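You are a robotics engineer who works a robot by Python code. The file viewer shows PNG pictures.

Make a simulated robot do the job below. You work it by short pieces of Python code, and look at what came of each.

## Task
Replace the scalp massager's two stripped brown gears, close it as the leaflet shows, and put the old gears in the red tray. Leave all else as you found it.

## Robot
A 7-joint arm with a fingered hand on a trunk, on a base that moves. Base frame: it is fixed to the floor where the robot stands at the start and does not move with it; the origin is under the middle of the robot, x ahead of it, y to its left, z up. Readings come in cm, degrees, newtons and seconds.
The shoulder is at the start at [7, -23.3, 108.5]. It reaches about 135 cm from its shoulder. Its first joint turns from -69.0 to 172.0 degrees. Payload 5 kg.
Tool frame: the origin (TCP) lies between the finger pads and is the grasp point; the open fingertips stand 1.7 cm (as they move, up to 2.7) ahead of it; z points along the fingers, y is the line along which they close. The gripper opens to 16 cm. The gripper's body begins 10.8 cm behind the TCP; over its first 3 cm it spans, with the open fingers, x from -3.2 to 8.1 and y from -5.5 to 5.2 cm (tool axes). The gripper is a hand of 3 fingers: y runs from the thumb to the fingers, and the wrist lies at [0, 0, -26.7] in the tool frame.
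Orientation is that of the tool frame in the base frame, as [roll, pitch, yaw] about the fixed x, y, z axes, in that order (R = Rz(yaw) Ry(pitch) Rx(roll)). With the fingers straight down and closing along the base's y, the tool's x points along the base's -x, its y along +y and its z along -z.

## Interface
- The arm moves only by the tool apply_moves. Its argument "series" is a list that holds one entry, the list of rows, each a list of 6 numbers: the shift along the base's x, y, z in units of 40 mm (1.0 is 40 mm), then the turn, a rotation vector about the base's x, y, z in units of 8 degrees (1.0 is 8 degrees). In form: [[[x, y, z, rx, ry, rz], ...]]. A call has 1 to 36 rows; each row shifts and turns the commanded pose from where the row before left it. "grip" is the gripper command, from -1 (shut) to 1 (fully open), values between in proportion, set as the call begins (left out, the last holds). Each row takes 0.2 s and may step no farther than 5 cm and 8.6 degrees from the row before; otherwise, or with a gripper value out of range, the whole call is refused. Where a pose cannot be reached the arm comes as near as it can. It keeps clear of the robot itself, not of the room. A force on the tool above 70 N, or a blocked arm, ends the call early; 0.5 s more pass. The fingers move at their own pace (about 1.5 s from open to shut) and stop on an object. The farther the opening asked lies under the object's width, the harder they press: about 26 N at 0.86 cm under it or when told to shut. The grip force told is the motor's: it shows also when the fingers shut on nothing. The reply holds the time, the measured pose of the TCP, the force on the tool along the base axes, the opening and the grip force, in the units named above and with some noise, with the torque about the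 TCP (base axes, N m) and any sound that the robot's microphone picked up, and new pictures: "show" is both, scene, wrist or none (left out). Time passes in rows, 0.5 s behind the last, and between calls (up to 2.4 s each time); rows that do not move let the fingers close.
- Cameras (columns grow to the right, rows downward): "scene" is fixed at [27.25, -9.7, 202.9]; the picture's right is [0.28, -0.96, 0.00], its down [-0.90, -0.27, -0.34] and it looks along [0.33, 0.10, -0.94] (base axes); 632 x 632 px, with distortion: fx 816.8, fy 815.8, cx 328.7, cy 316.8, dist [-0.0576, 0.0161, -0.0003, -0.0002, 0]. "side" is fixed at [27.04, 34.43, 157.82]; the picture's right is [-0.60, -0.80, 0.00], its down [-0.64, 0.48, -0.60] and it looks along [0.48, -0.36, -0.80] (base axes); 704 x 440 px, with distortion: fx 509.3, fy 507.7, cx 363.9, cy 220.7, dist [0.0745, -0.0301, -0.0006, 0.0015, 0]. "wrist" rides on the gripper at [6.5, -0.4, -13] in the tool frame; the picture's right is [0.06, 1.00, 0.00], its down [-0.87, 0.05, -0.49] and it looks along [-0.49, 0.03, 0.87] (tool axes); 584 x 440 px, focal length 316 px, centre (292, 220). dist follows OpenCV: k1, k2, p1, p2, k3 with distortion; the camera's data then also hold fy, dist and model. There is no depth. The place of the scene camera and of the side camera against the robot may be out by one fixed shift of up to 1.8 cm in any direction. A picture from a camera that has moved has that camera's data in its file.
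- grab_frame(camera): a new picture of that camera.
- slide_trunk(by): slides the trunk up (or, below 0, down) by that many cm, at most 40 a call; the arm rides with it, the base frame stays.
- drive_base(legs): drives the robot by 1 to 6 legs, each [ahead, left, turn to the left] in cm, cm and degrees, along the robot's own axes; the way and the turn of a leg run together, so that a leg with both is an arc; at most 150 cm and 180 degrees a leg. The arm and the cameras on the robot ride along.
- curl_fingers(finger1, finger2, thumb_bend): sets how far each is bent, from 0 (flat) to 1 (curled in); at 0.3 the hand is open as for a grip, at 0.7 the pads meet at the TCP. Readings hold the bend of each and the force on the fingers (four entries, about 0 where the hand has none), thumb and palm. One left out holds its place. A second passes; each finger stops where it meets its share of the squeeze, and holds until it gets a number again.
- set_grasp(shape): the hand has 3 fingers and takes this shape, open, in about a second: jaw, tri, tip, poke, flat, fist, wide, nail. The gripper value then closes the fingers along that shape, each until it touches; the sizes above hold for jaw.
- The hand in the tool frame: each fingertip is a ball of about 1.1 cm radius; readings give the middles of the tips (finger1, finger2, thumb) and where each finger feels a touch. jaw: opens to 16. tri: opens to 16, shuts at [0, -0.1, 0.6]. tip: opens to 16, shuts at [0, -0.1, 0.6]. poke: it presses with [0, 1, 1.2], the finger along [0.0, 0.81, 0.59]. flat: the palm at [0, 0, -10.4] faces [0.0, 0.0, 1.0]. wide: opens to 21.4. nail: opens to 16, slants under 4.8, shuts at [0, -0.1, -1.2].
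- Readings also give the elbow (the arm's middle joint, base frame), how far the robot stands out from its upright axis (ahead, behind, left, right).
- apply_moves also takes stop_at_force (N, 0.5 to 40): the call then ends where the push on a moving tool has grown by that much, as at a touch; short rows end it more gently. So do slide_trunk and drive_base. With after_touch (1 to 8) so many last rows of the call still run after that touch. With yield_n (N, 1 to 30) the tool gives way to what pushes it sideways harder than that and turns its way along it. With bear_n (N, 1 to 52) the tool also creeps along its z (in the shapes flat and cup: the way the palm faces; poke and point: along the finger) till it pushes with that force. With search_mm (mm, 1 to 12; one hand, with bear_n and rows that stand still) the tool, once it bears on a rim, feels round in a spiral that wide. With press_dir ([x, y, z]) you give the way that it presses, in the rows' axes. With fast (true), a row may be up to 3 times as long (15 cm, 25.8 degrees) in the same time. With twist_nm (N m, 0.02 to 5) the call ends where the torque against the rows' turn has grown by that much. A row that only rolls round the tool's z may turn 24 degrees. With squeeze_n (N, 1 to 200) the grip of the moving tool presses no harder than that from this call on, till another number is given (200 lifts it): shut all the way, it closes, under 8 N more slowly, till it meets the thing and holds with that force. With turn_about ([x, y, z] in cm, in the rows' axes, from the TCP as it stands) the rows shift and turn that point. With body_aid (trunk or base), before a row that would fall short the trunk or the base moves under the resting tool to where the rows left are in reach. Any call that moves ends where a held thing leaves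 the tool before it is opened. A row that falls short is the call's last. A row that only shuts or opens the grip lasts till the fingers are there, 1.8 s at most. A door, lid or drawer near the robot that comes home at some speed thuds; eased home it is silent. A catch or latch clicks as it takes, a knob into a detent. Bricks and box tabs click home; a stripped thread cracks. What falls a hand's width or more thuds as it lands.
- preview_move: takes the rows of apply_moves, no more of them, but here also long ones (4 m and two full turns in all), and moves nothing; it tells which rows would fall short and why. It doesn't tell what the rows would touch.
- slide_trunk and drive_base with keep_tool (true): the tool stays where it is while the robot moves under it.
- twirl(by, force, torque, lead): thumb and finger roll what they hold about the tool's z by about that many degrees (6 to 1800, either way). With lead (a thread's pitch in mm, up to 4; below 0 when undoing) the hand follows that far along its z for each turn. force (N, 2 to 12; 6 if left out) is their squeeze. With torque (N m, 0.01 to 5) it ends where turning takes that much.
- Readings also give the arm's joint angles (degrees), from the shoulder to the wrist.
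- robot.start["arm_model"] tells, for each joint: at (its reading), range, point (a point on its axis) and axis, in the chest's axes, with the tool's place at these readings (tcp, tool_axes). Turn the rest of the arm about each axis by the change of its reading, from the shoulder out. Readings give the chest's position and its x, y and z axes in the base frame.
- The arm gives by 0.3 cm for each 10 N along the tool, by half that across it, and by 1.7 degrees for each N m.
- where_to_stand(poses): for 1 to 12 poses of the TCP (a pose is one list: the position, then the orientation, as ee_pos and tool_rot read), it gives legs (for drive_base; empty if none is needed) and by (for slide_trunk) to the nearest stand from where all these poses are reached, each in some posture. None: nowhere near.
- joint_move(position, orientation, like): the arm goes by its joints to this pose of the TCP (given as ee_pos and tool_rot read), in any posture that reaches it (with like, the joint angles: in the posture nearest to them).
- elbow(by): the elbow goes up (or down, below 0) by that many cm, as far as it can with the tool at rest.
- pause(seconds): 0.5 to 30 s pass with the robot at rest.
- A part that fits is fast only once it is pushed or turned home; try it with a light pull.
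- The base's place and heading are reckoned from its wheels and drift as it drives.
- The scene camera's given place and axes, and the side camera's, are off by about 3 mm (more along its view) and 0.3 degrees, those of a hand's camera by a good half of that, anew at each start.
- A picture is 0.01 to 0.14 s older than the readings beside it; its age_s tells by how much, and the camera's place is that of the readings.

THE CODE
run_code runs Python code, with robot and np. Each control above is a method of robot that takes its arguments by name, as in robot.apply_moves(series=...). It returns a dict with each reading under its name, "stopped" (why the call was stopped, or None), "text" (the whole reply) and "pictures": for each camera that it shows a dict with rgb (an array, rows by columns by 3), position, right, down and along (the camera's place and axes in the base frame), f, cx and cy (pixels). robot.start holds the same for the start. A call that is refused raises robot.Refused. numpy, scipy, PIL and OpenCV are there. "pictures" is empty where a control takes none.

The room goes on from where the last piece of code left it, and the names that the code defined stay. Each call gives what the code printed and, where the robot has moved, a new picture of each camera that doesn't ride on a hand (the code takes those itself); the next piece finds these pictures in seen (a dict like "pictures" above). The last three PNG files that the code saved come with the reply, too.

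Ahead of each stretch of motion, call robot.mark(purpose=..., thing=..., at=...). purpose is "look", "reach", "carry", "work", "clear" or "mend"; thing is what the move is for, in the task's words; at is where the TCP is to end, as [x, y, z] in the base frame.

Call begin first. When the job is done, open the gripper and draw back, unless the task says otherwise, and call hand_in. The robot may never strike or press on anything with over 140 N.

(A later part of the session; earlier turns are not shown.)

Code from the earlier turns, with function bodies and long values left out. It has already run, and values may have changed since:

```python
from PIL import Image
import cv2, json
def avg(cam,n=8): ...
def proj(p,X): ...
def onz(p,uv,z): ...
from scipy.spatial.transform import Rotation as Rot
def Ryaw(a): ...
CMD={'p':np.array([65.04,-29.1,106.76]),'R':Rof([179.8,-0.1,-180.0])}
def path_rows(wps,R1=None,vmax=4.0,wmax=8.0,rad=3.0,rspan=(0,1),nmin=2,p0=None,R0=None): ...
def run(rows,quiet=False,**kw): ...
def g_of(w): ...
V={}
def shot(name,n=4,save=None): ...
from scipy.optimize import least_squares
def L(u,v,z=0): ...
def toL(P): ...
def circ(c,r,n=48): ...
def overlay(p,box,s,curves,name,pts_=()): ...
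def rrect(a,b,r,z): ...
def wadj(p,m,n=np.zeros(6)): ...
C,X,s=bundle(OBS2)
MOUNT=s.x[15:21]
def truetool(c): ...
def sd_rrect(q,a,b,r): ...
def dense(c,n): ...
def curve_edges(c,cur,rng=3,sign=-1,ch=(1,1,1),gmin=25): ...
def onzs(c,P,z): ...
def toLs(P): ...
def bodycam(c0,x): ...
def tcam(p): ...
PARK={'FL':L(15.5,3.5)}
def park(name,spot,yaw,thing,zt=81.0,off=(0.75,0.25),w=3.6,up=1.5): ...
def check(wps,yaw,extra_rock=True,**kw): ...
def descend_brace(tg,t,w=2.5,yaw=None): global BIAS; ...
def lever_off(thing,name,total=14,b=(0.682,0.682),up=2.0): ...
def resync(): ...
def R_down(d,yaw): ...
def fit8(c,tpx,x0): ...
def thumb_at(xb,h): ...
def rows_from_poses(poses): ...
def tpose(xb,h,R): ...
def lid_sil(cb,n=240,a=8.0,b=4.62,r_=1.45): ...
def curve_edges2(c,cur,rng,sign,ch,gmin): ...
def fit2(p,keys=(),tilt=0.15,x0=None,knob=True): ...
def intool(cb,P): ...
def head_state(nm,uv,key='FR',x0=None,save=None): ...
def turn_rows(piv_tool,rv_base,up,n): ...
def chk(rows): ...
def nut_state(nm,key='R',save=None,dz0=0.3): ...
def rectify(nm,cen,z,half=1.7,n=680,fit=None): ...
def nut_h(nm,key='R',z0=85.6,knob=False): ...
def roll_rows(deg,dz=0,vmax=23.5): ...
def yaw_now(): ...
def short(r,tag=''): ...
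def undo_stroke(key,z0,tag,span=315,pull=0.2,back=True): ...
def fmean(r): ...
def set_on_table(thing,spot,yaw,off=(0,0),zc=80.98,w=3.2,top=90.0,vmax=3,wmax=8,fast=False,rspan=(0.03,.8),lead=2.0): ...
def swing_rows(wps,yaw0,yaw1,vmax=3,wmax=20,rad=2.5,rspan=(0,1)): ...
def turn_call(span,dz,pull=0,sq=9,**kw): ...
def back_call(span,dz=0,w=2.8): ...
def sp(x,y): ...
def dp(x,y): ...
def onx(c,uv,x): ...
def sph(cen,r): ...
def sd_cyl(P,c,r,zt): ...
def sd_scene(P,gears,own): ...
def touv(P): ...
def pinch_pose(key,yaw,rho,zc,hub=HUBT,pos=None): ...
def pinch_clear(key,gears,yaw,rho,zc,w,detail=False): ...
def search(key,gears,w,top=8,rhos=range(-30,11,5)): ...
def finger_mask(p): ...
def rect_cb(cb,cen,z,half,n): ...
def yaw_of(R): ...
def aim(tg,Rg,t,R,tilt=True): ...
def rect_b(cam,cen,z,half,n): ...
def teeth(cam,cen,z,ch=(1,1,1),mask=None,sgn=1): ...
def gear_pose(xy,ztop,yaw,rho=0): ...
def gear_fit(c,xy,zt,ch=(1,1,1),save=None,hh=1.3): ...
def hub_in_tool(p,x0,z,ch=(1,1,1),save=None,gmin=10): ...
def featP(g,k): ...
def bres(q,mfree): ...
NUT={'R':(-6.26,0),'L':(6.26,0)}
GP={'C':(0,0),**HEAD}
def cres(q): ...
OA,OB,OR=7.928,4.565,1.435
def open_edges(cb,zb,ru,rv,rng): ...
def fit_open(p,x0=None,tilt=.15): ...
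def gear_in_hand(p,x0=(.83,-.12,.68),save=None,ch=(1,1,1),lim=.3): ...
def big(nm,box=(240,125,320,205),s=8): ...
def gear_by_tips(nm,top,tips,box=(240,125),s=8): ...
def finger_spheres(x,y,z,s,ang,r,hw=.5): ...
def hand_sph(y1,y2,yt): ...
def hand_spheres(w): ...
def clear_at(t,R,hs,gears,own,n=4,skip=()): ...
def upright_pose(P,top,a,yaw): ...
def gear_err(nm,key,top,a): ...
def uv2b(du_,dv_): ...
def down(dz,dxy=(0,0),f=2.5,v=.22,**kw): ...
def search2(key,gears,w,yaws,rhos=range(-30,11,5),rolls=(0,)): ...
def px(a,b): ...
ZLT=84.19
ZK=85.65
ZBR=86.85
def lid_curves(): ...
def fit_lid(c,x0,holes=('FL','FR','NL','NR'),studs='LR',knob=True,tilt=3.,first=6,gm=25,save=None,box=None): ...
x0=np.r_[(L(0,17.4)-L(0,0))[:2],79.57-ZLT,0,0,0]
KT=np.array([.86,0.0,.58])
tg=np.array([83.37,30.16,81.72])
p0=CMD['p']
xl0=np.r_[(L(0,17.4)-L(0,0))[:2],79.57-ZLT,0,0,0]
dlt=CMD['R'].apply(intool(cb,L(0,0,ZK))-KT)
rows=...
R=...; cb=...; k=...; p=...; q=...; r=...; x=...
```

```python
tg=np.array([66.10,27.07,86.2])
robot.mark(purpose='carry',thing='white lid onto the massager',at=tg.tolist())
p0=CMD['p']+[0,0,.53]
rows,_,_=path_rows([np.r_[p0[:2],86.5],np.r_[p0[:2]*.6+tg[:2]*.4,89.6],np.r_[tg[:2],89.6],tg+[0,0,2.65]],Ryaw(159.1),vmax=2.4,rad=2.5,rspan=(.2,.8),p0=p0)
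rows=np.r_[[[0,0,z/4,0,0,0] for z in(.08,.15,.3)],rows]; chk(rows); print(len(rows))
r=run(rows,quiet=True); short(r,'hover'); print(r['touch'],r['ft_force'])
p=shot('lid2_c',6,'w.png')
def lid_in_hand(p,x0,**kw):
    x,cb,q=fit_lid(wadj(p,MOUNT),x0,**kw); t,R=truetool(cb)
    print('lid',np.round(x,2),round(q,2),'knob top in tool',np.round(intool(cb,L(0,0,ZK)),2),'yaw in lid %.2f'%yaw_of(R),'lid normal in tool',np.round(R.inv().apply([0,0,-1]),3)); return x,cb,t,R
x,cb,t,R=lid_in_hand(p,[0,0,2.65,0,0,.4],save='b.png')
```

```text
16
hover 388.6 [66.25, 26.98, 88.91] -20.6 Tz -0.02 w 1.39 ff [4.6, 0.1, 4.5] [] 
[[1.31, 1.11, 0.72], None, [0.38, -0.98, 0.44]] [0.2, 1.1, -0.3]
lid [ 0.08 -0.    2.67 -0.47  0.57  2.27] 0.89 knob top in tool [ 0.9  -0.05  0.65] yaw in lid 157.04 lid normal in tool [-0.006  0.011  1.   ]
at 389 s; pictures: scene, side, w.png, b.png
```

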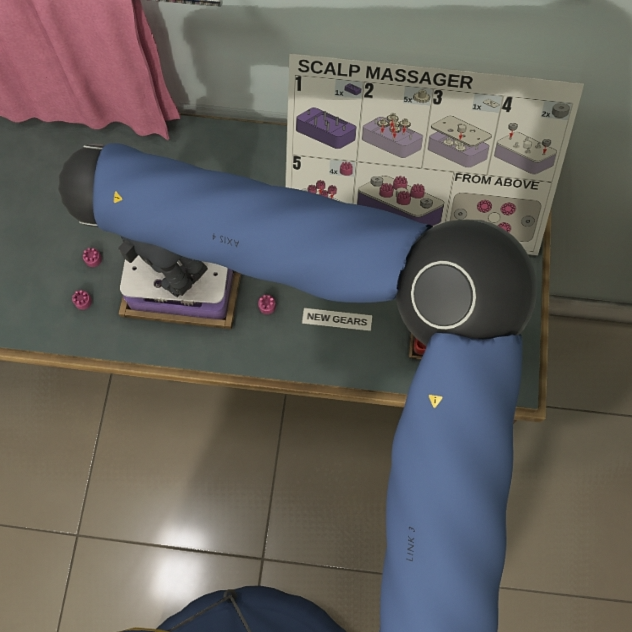

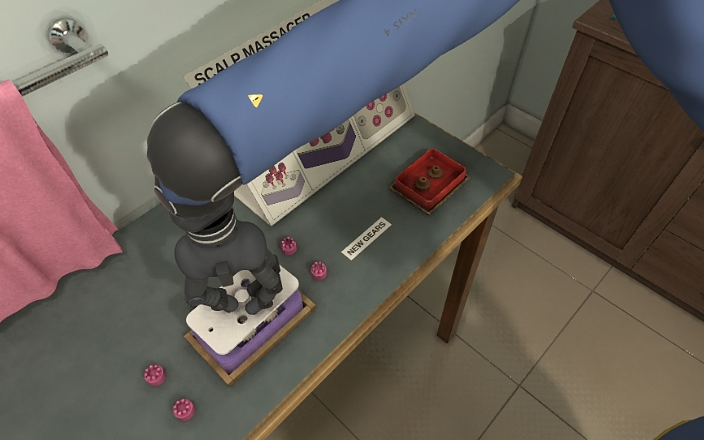

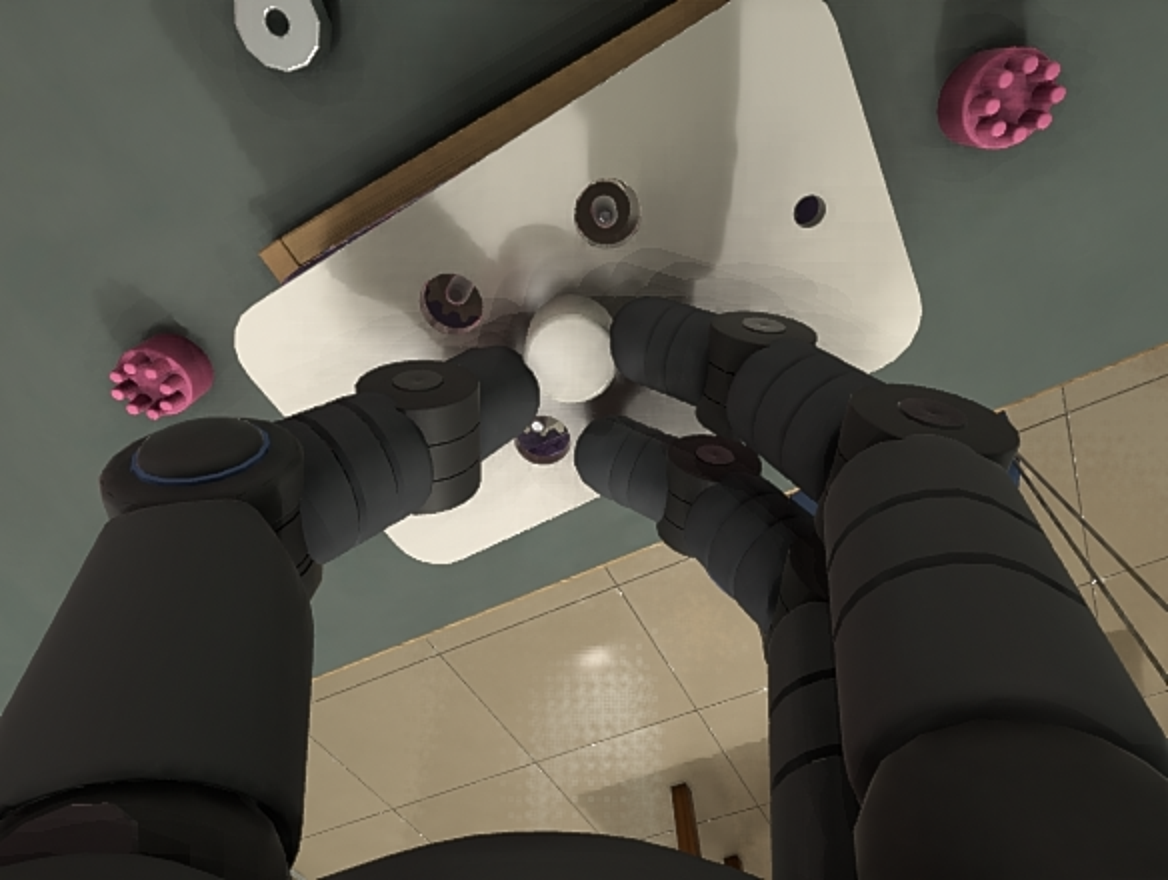

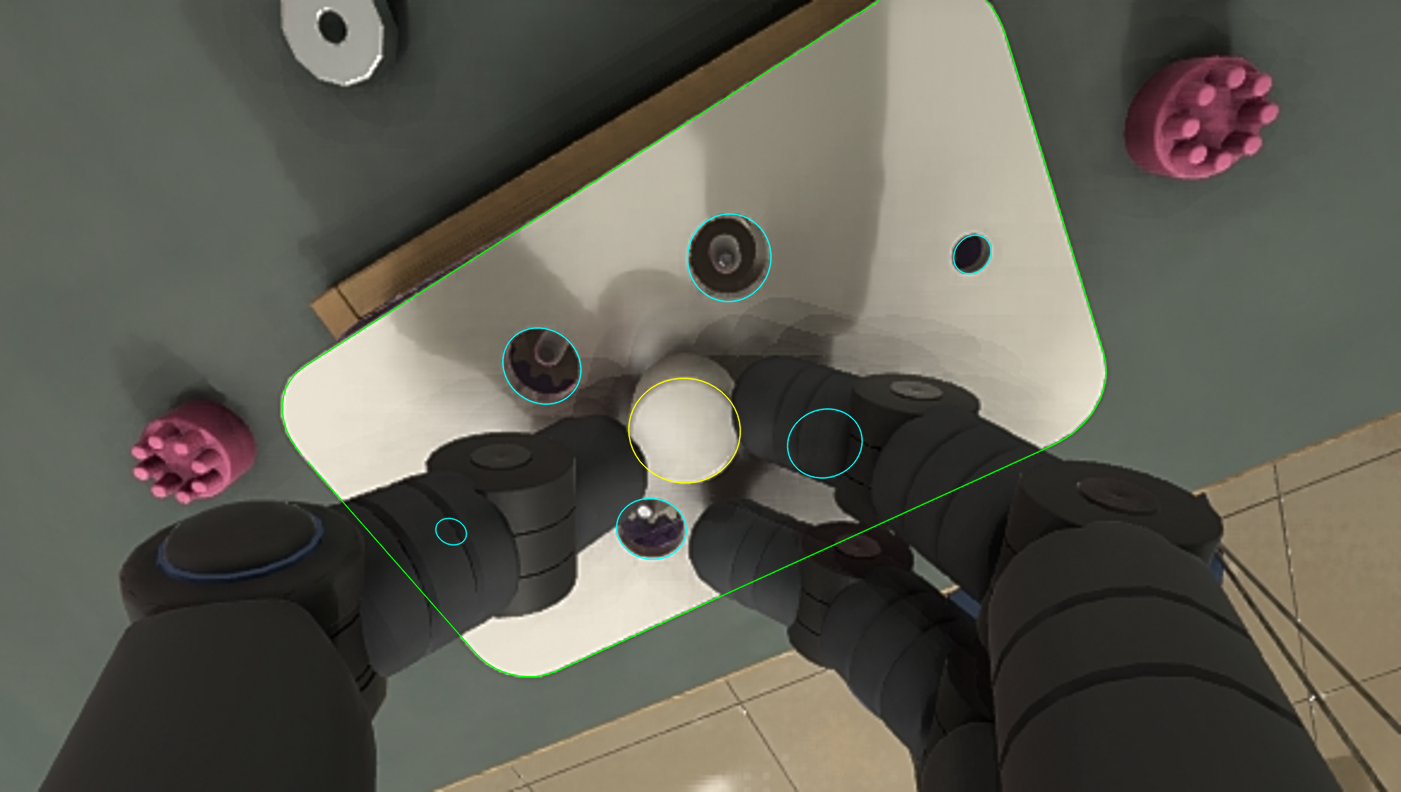

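```python
def holes_view(cb,z,keys=('FL','FR','NL'),name='b.png'):
    ims=[]
    for k in keys:
        im=rect_cb(cb,GP[k] if k in GP else NUT[k],z,1.0,500).astype(float); im=(255*np.clip(im/np.percentile(im,97),0,1)**.55).astype(np.uint8).copy()
        cv2.drawMarker(im,(250,250),(255,0,0),cv2.MARKER_CROSS,30,1); cv2.circle(im,(250,250),int(.27*250),(0,255,255),1); ims.append(im)
    Image.fromarray(np.hstack(ims)).save(name)
xb=np.array([-.13,.10,.05,0,0,.2])
holes_view(bodycam(wadj(p,MOUNT),xb),85.55)
```

```text
at 389 s; pictures: b.png
```

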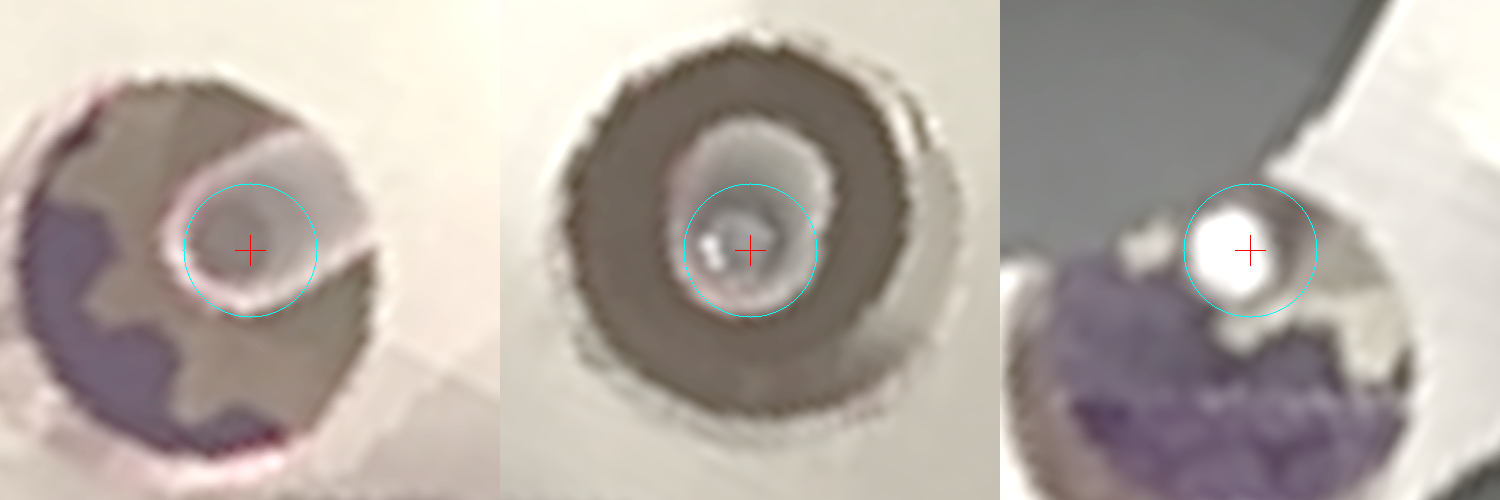

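```python
rows=np.array([[-.177/8,.173/8,-.15/4,.33/8,-.45/8,-1.0/8],[-.177/8,.173/8,-.3/4,.33/8,-.45/8,-1.0/8],[0,0,-.3/4,0,0,0],[0,0,-.15/4,0,0,0]])
r=run(rows,quiet=True); short(r,'down'); print(r['touch'],r['ft_force'])
p=shot('lid2_d',8,'w.png')
x,cb,t,R=lid_in_hand(p,[-.1,.15,1.77,.2,-.3,.3],holes=('FL','FR'),first=3)
# pins in the lid's frame: their tops lie x[2] lower there
holes_view(cb,85.65-x[2]+.05,('FL','FR','NL'))
holes_view(cb,85.21-x[2]+.05,('R',),'c.png')
```

```text
down 390.6 [65.97, 27.2, 88.06] -22.6 Tz 0.0 w 1.46 ff [2.9, 0.0, 2.9] [] 
[[1.3, 0.94, 0.68], None, [0.4, -1.0, 0.58]] [-0.4, 0.8, -1.1]
lid [-0.19  0.27  1.71  0.29  1.23 -0.17] 0.94 knob top in tool [ 0.91 -0.1   0.68] yaw in lid 157.54 lid normal in tool [-0.027  0.021  0.999]
at 391 s; pictures: scene, side, w.png, b.png, c.png
```

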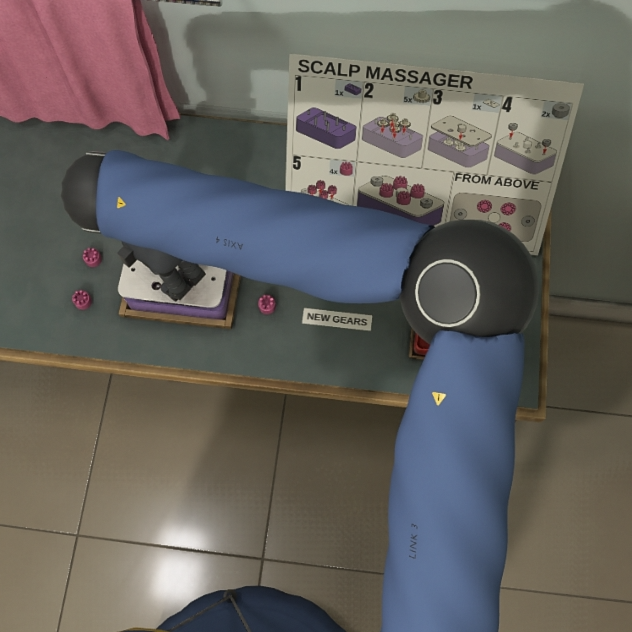

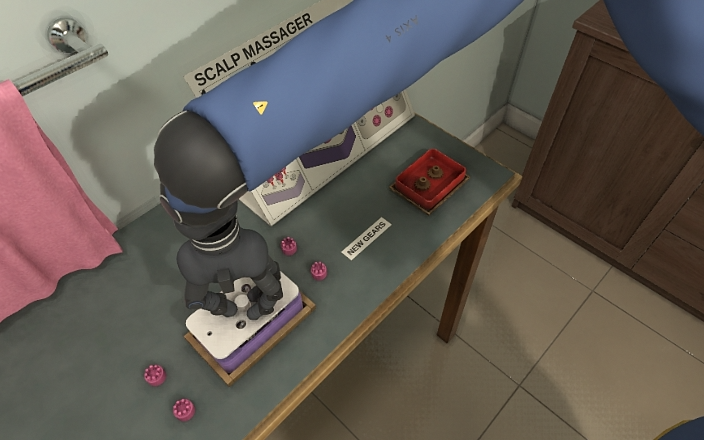

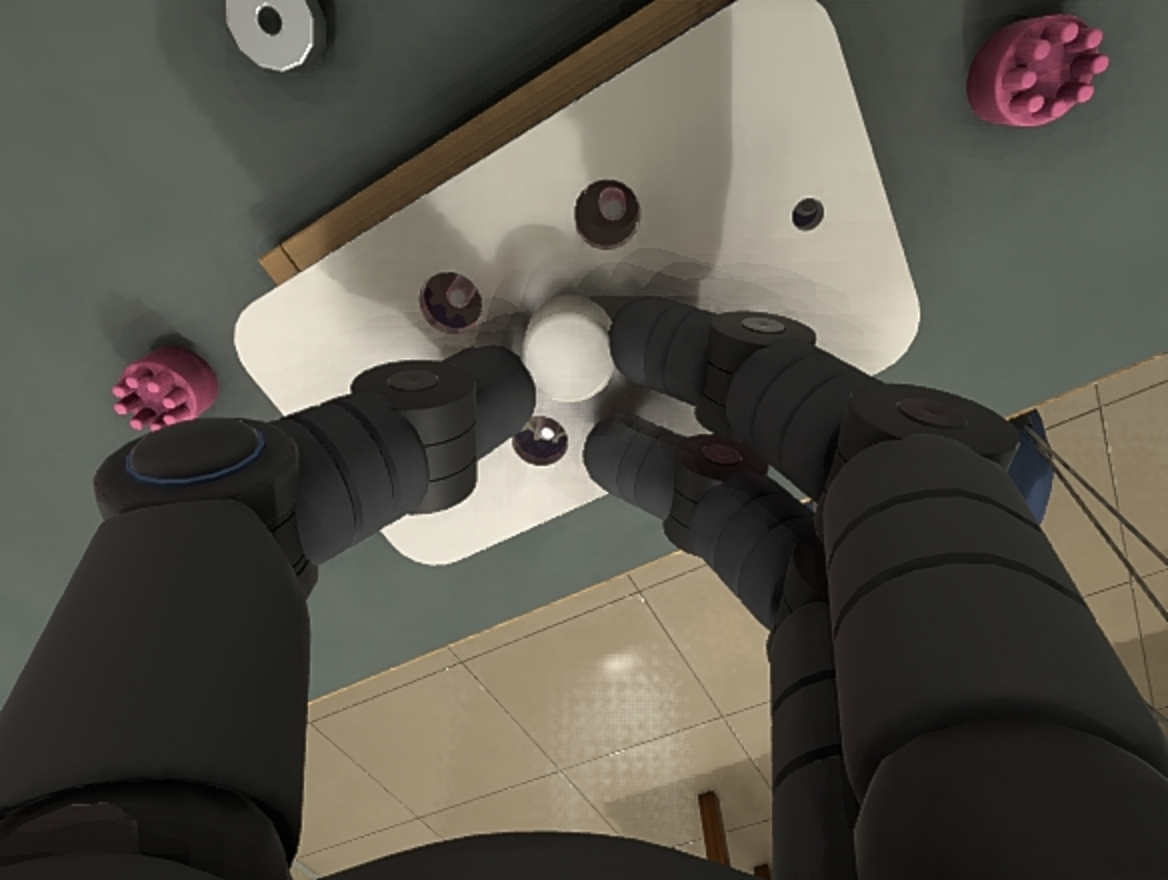

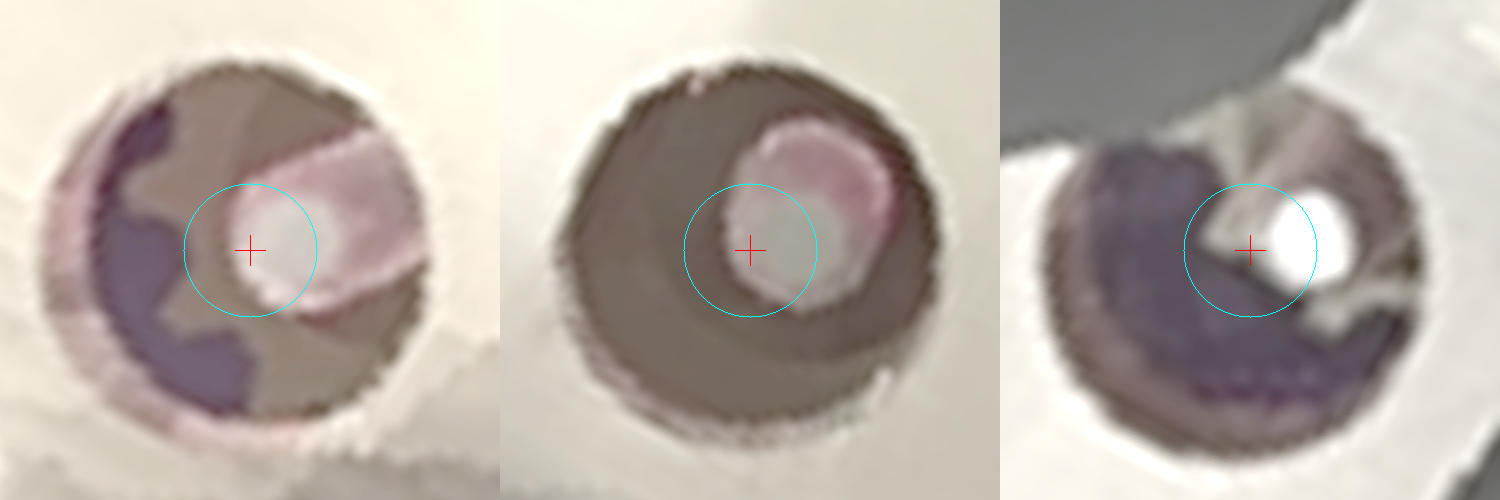

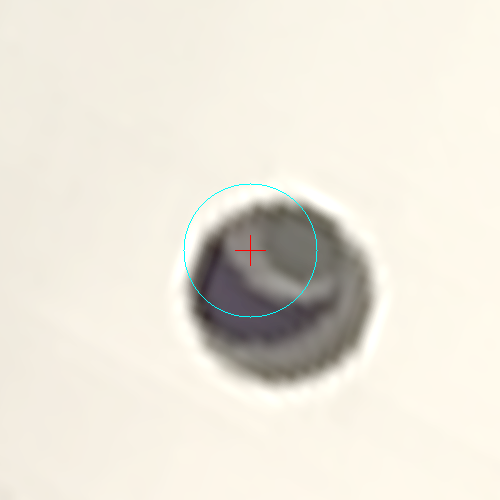

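```python
dxy=uv2b(-.18,.04)
rows=np.array([[dxy[0]/4,dxy[1]/4,0,0,0,.4/8]]+[[0,0,-.17/4,0,0,0]]*4)
r=run(rows,quiet=True,stop_at_force=3); short(r,'down'); print(r['touch'],r['ft_force'])
p=shot('lid2_e',6,'w.png')
x,cb,t,R=lid_in_hand(p,[-.12,.1,1.05,.2,.8,.2],holes=('FL','FR'),first=3)
holes_view(cb,85.65-x[2]+.05,('FL','FR','NL'))
holes_view(cb,85.21-x[2]+.05,('R',),'c.png')
```

```text
down 392.1 [66.08, 27.05, 87.41] -22.6 Tz 0.01 w 1.33 ff [3.9, 0.0, 5.2] [] 
[[1.29, 1.14, 0.7], None, [0.21, -1.16, 0.9]] [0.3, -0.8, 0.5]
lid [-0.08 -0.16  1.05  5.35  1.84  1.31] 0.93 knob top in tool [0.91 0.01 0.72] yaw in lid 156.19 lid normal in tool [-0.072 -0.055  0.996]
at 392 s; pictures: scene, side, w.png, b.png, c.png
```

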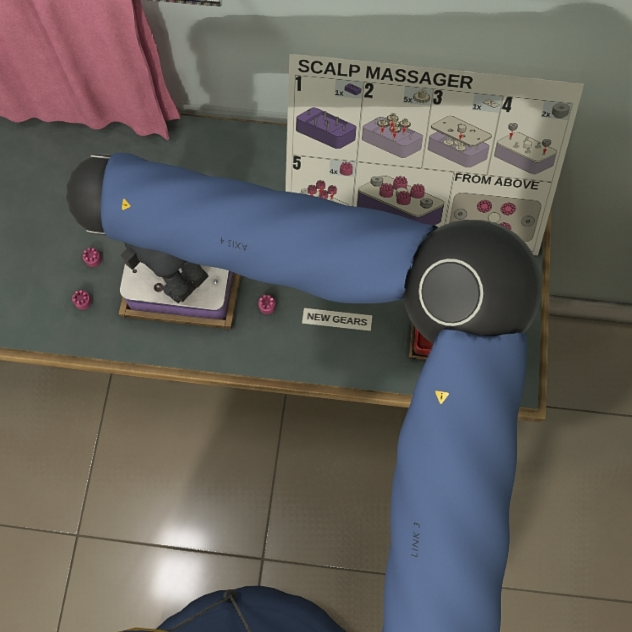

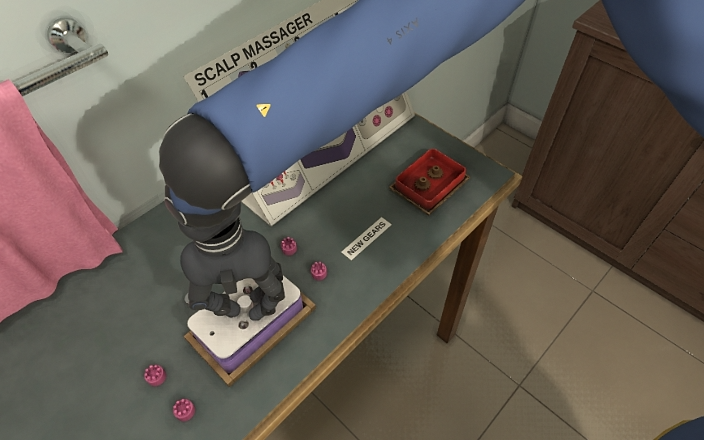

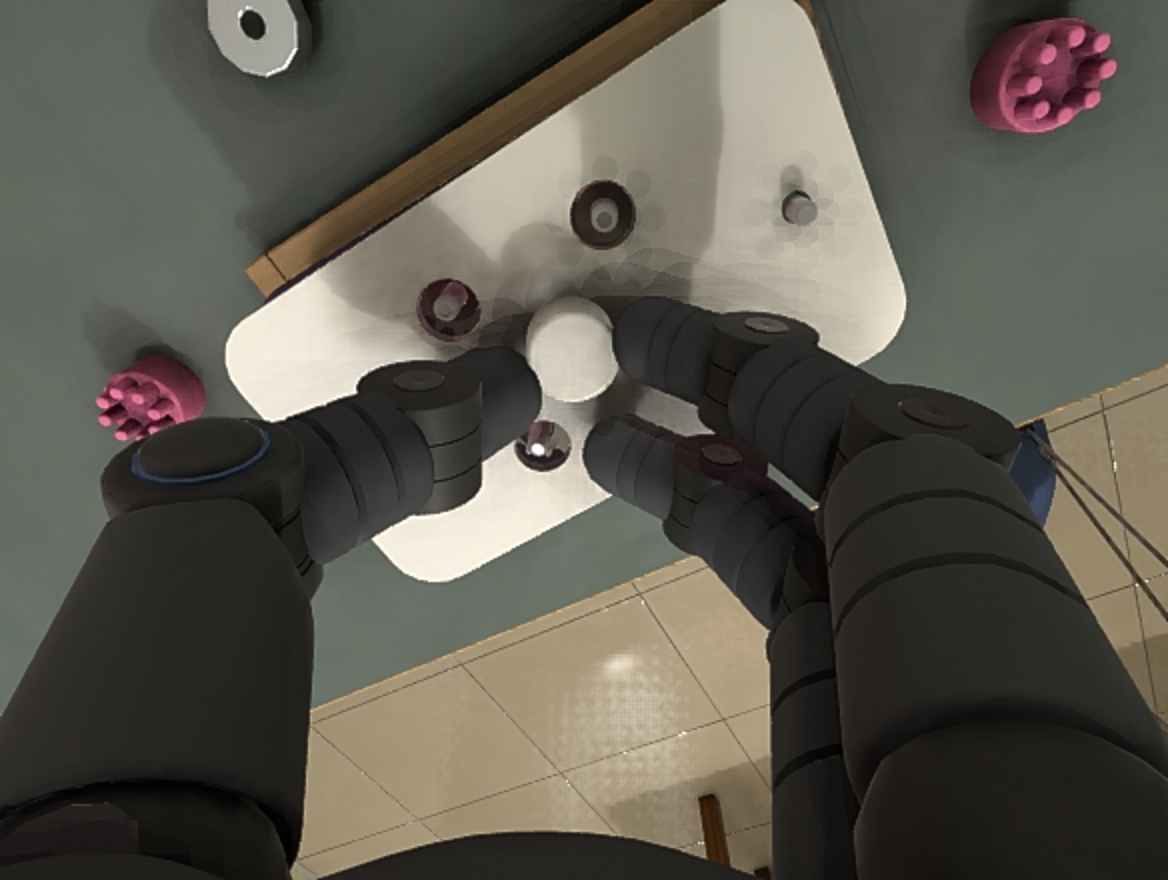

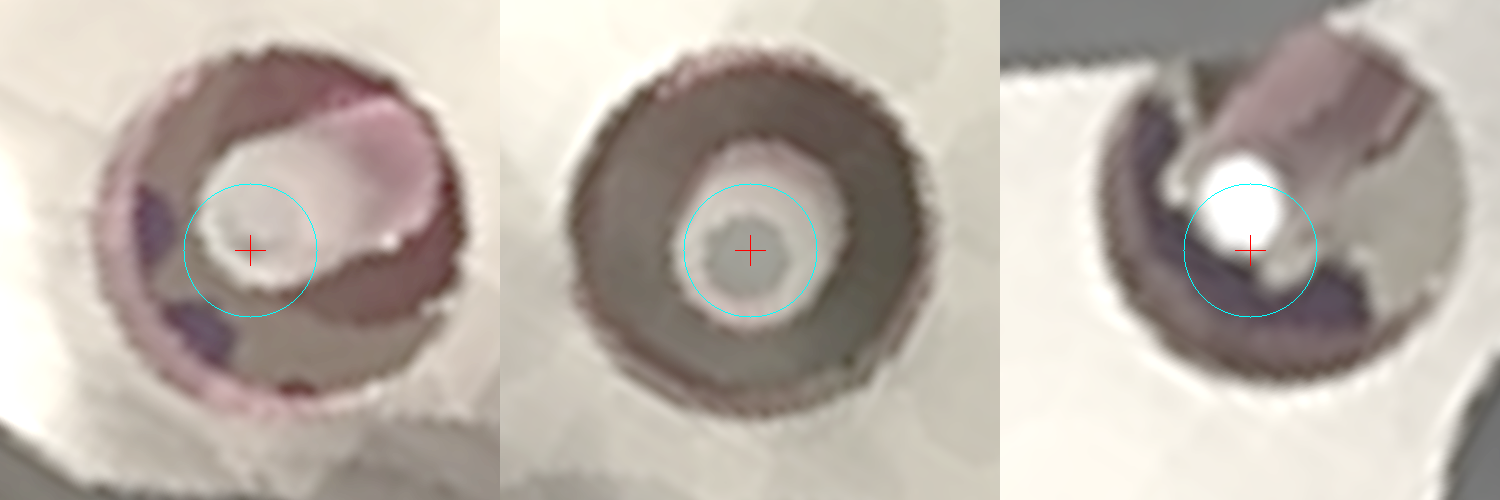

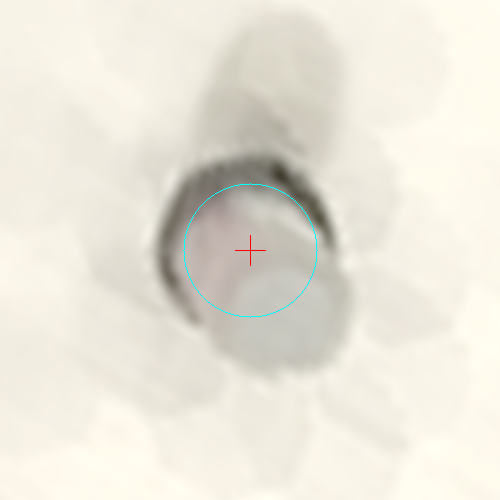

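```python
def lid_pt(x,P):
    cen=L(0,0,ZBR); return cen+x[:3]+Rot.from_rotvec(x[3:6],degrees=True).apply(np.array(P)-cen)
cw=wadj(p,MOUNT)
zz=85.65-x[2]+.05
obs={}
for k,(a,b) in {'FL':(253,226),'FR':(245,257),'NL':(243,207)}.items():
    uv=proj(cb,L(GP[k][0]-(a-249.5)/250,GP[k][1]-(b-249.5)/250,zz)); obs[k]=toL(onz(cw,uv,85.68))[:2]-GP[k]
uv=proj(cb,L(NUT['R'][0]-(283-249.5)/250,-(316-249.5)/250,85.21-x[2]+.05)); obs['R']=toL(onz(cw,uv,85.24))[:2]-NUT['R']
print({k:np.round(v,2) for k,v in obs.items()})
for k in 'LR':
    for z in(83.67,84.19):
        P=lid_pt(x,L(*NUT[k],z)); print(k,np.round(toL(P)[:2]-NUT[k],2),round(P[2],2))
s=avg('side',8); d=dict(C['D']); d['rgb']=s['rgb']
overlay(d,(180,290,260,380),11,[(circ(L(*NUT['L'],85.21),.27),1),(circ(lid_pt(x,L(*NUT['L'],84.19)),.35),2)],'b.png')
```

```text
{'FL': array([ 0.18, -0.13]), 'FR': array([ 0.13, -0.09]), 'NL': array([ 0.14, -0.15]), 'R': array([ 0.12, -0.1 ])}
L [ 0.13 -0.3 ] 85.34
L [ 0.08 -0.29] 85.86
R [ 0.2  -0.02] 84.12
R [ 0.15 -0.01] 84.64
at 392 s; pictures: b.png
```

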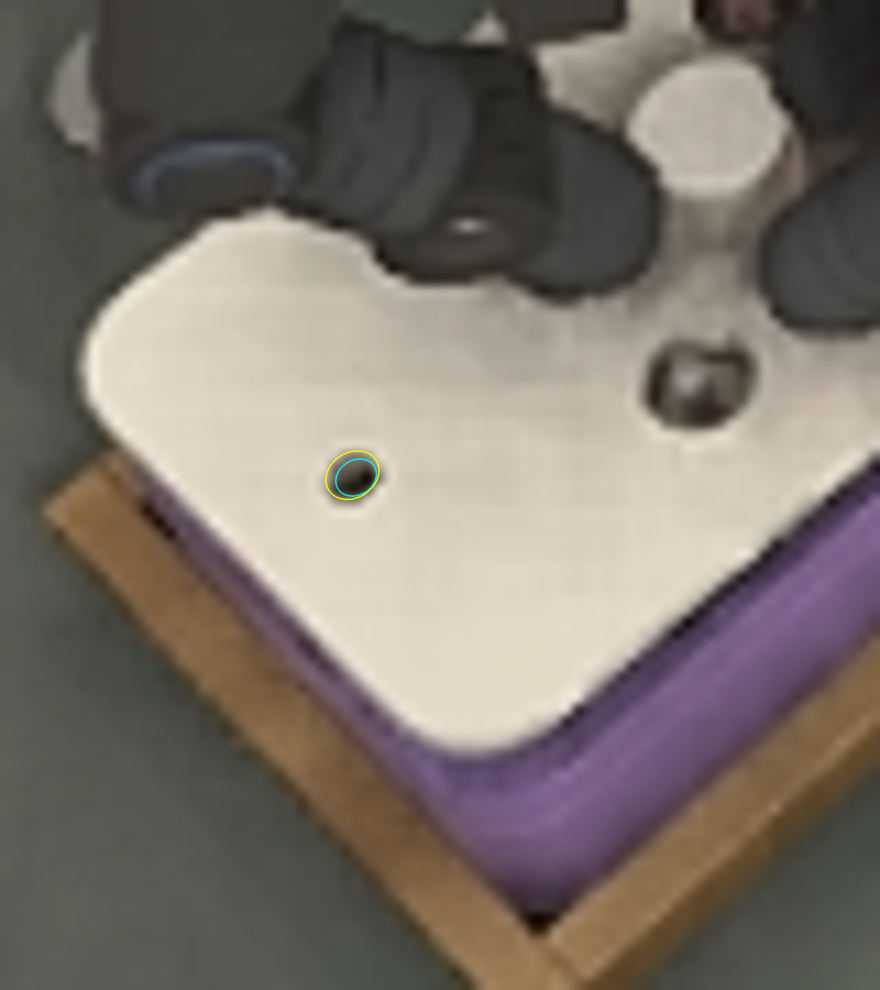

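```python
robot.mark(purpose='work',thing='white lid: ease it onto both studs',at=[66.1,27.1,86.2])
dxy=uv2b(0.03,.05)
rows=np.array([[dxy[0]/8,dxy[1]/8,0.02/4,0,0,-.55/8]]*2+[[0,0,-.1/4,0,0,0]]*2)
r=run(rows,quiet=True,stop_at_force=3); short(r,'down'); print(r['touch'],r['ft_force'])
p=shot('lid2_f',6,'w.png')
x,cb,t,R=lid_in_hand(p,x+[0,0,-.16,-1,0,-1],holes=('FL','FR'),studs='',first=6)
def hole_err(x):
    for k in 'LR':
        P=lid_pt(x,L(*NUT[k],83.67)); print(k,np.round(toL(P)[:2]-NUT[k],2),round(P[2],2))
hole_err(x)
s=avg('side',8); d=dict(C['D']); d['rgb']=s['rgb']
overlay(d,(180,290,260,380),9,[],'b.png')
```

```text
down 393.4 [66.15, 27.07, 87.21] -23.7 Tz 0.0 w 1.27 ff [3.9, 0.1, 3.9] [] 
[[1.3, 1.08, 0.73], None, [0.38, -0.93, 0.57]] [0.0, -0.1, -1.8]
lid [-0.01  0.01  0.81  1.58  1.75  0.75] 0.91 knob top in tool [ 0.93 -0.01  0.74] yaw in lid 155.63 lid normal in tool [-0.046  0.001  0.999]
L [ 0.11 -0.16] 84.69
R [ 0.12 -0.01] 84.28
at 393 s; pictures: scene, side, w.png, b.png
```

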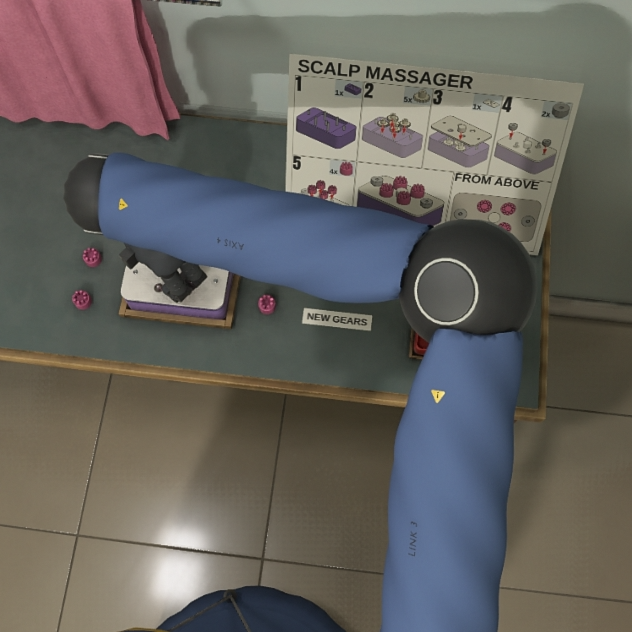

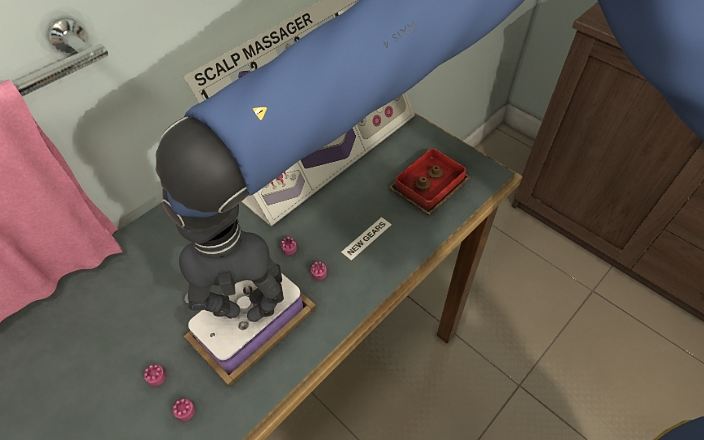

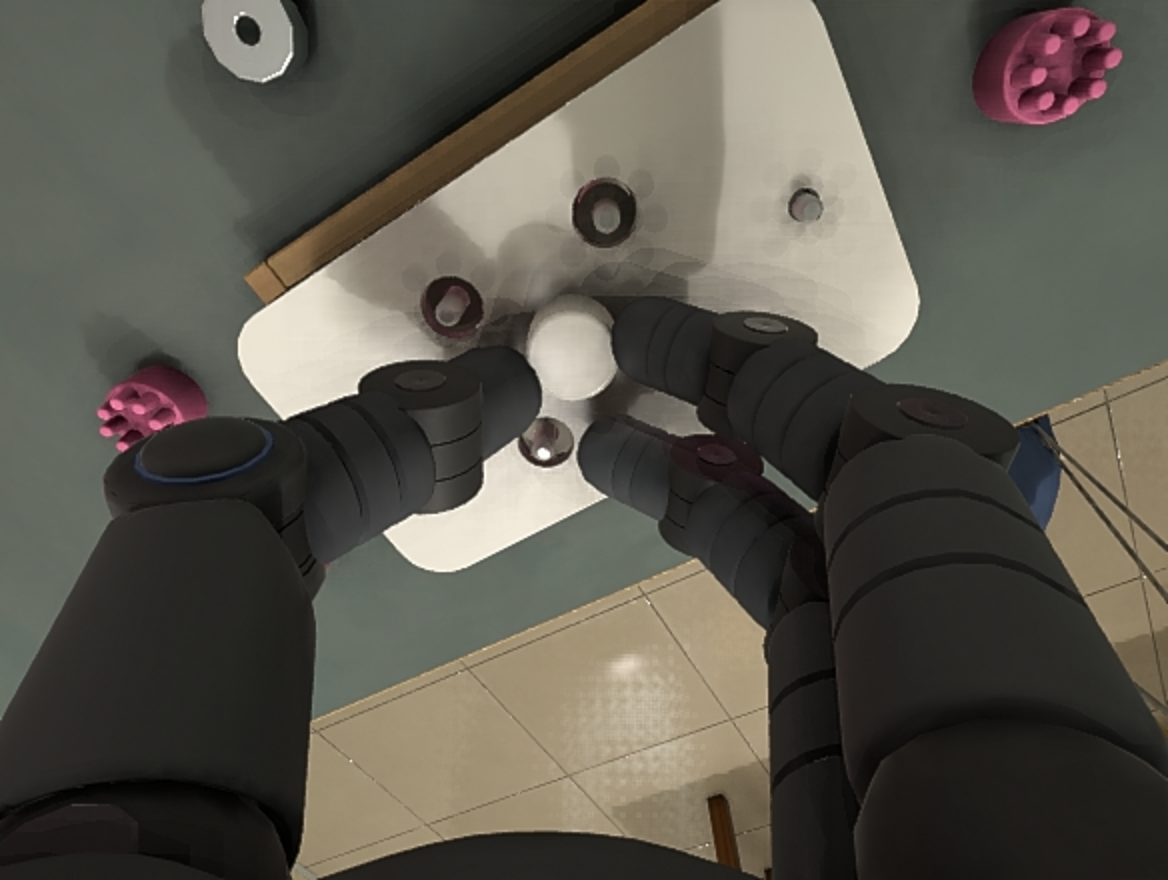

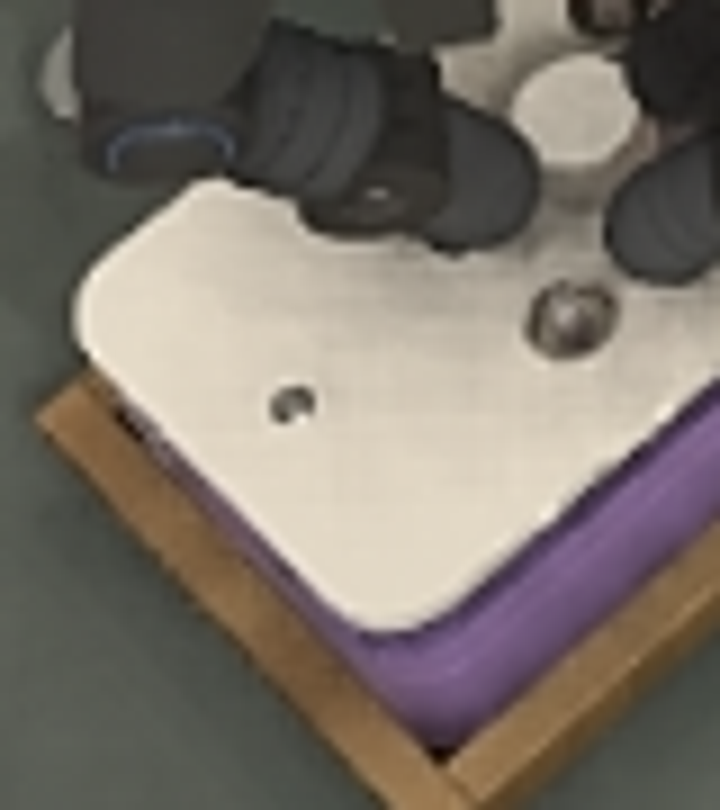

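```python
r=down(.95,uv2b(.02,-.02),f=3.5,v=.16,quiet=True); short(r,'down'); print(r['touch'],r['ft_force'])
p=shot('lid2_s',6,'w.png')
x,cb,t,R=lid_in_hand(p,[-.1,.1,r['ee_pos'][2]-86.35,.4,.4,.6],holes=(),studs='',first=6,save='b.png')
hole_err(x)
```

```text
down 395.4 [65.89, 27.15, 86.29] -23.7 Tz -0.02 w 1.38 ff [2.8, 0.0, 2.4] ["stopped in row 6: the force on the tool changed by as much as was asked; the commanded pose now lies on the row's line, as far along as the tool got"] stopped in row 6: the force on the tool changed by as much as was asked; the commanded pose now lies on the row's line, as far along as the tool got
[[1.26, 0.96, 0.77], None, [0.33, -0.99, 0.56]] [1.4, -0.4, 1.0]
lid [-0.22  0.15  0.05  0.07 -0.38 -0.03] 0.96 knob top in tool [ 0.95 -0.08  0.65] yaw in lid 156.38 lid normal in tool [-0.003  0.01   1.   ]
L [ 0.18 -0.17] 83.72
R [ 0.18 -0.17] 83.72
at 395 s; pictures: scene, side, w.png, b.png
```

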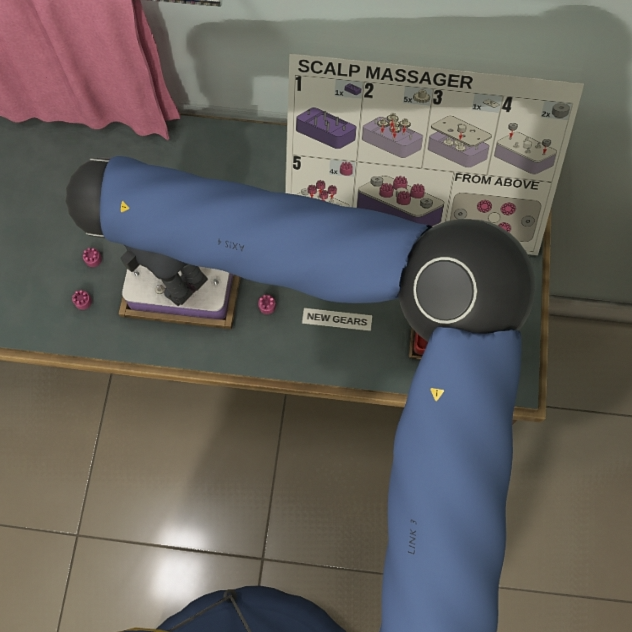

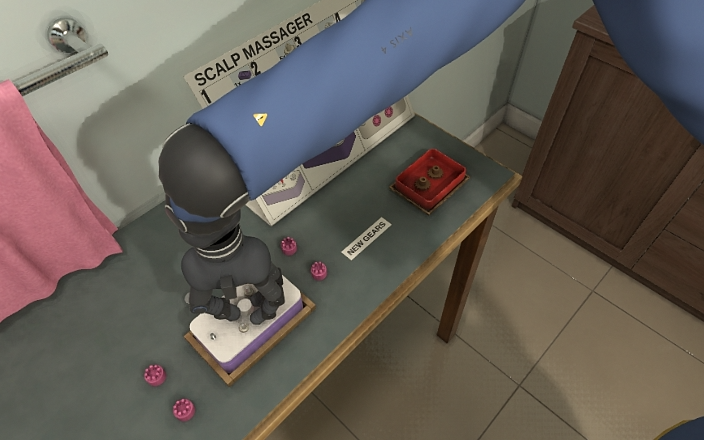

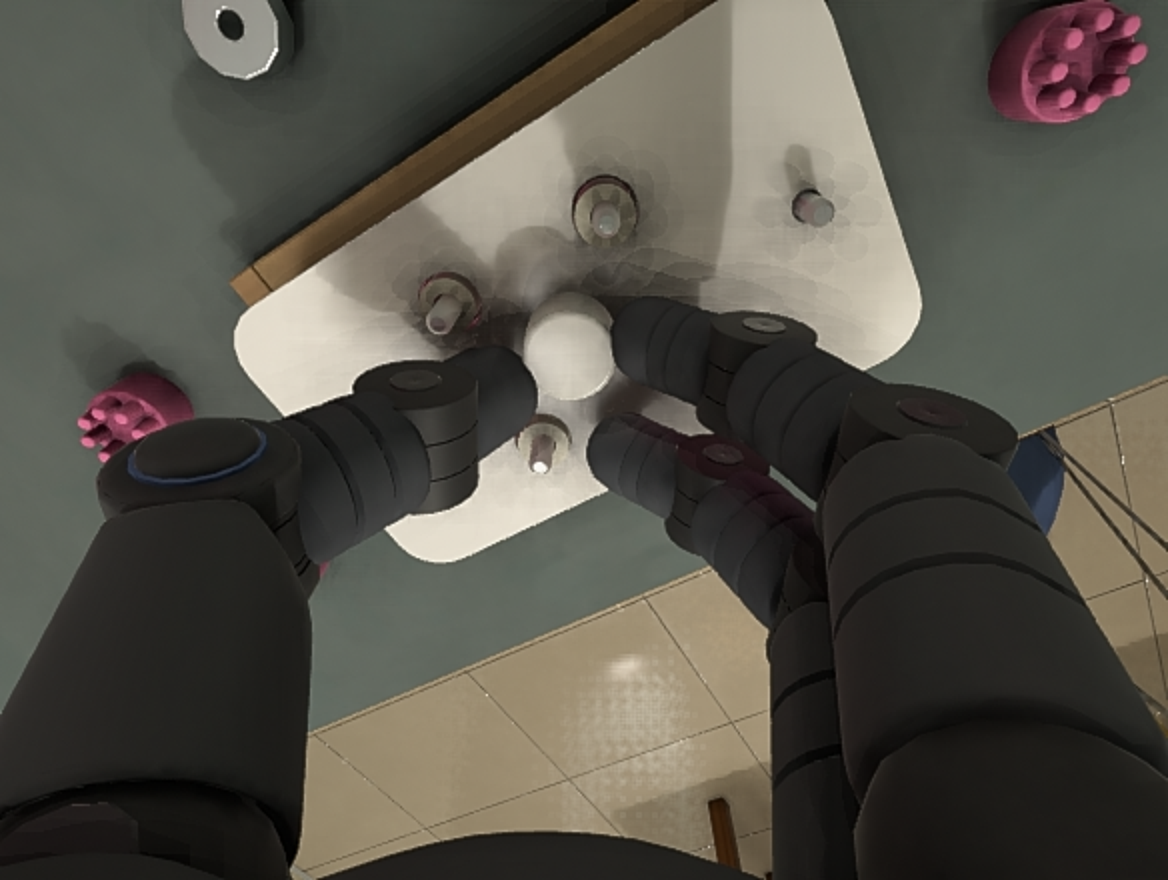

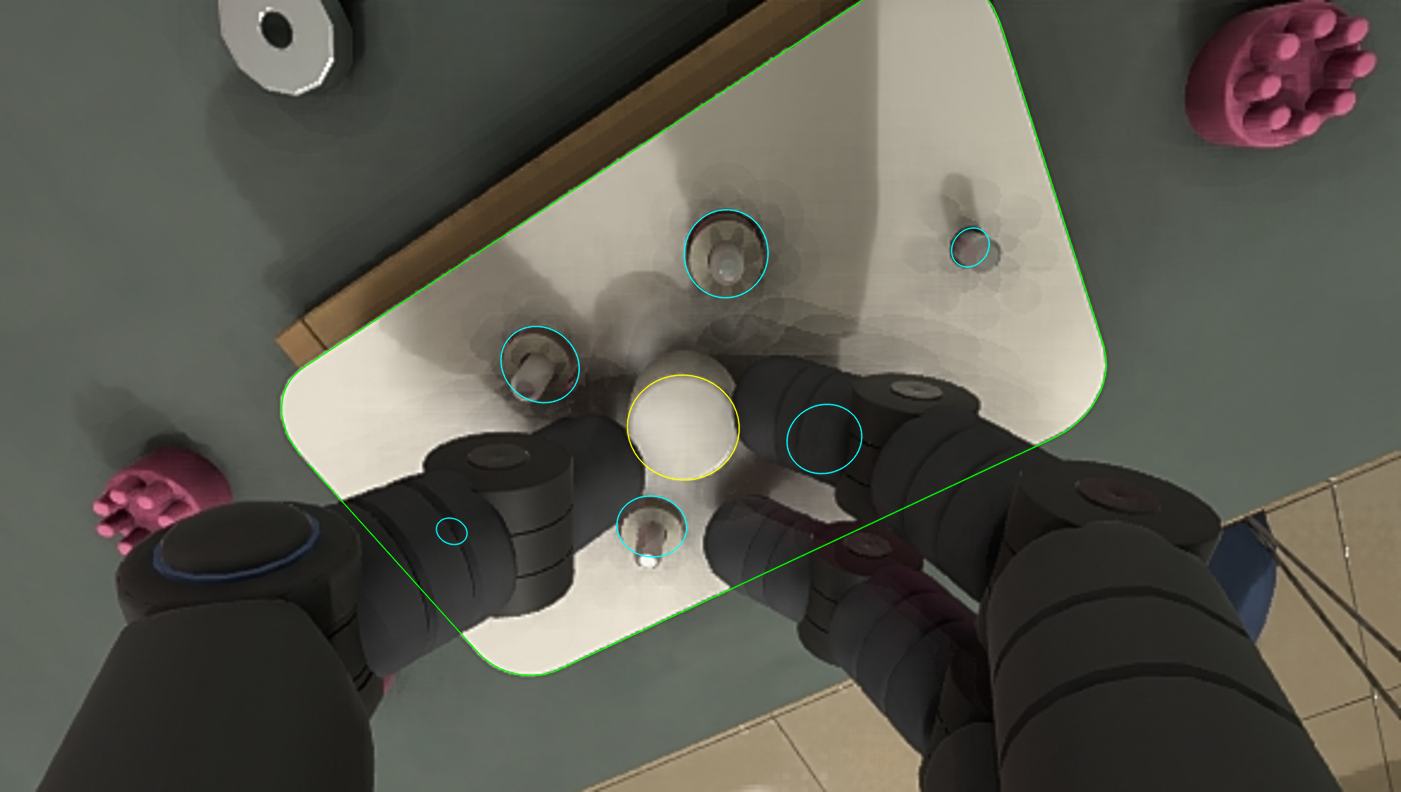

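```python
for nm in('nR_c','nR_s5','nR_se','nR_up','nR_parked','nL_s1','nL_se','nL_parked'):
    r_=V[nm]['r']; print(nm,r_['ee_pos'],r_['tool_rot'][2],r_['gripper_width'],r_['finger forces'],r_['fingertips'],r_['touch'])
Image.fromarray(np.hstack([big(n,(230,130,350,250),4) for n in('nR_se','nR_up','nR_parked','nL_parked')])).save('b.png')
def nut_fit(c,xy,z,rng=4,gm=6):
    q=np.array(xy[:2],float)
    for it in range(3):
        E=curve_edges(c,circ(np.r_[q,z],.32)[:-1],rng=rng if it==0 else 2,sign=1,gmin=gm)
        f=least_squares(lambda q:np.linalg.norm(onzs(c,E,z)[:,:2]-q[:2],axis=1)-q[2],[*q,.32],loss='cauchy',f_scale=.02).x; q=f[:2]
    return q,f[2],len(E)
for nm,k in(('nR_parked','nR'),('nL_parked','nL'),('lid2_s','nL'),('lid2_c','nL'),('g2_top','nL'),('lid2_h','nL')):
    c=wadj(V[nm],MOUNT); print(nm,nut_fit(c,PARK[k],80.4,rng=6))
print(nut_fit(tcam(V['nR_up']),(0,0),.45))
```

```text
Traceback (most recent call last):
  File "code178", line 3, in <module>
    r_=V[nm]['r']; print(nm,r_['ee_pos'],r_['tool_rot'][2],r_['gripper_width'],r_['finger forces'],r_['fingertips'],r_['touch'])
                                                                                                                    ~~^^^^^^^^^
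KeyError: 'touch'
at 395 s; pictures: none, as the robot has not moved
```

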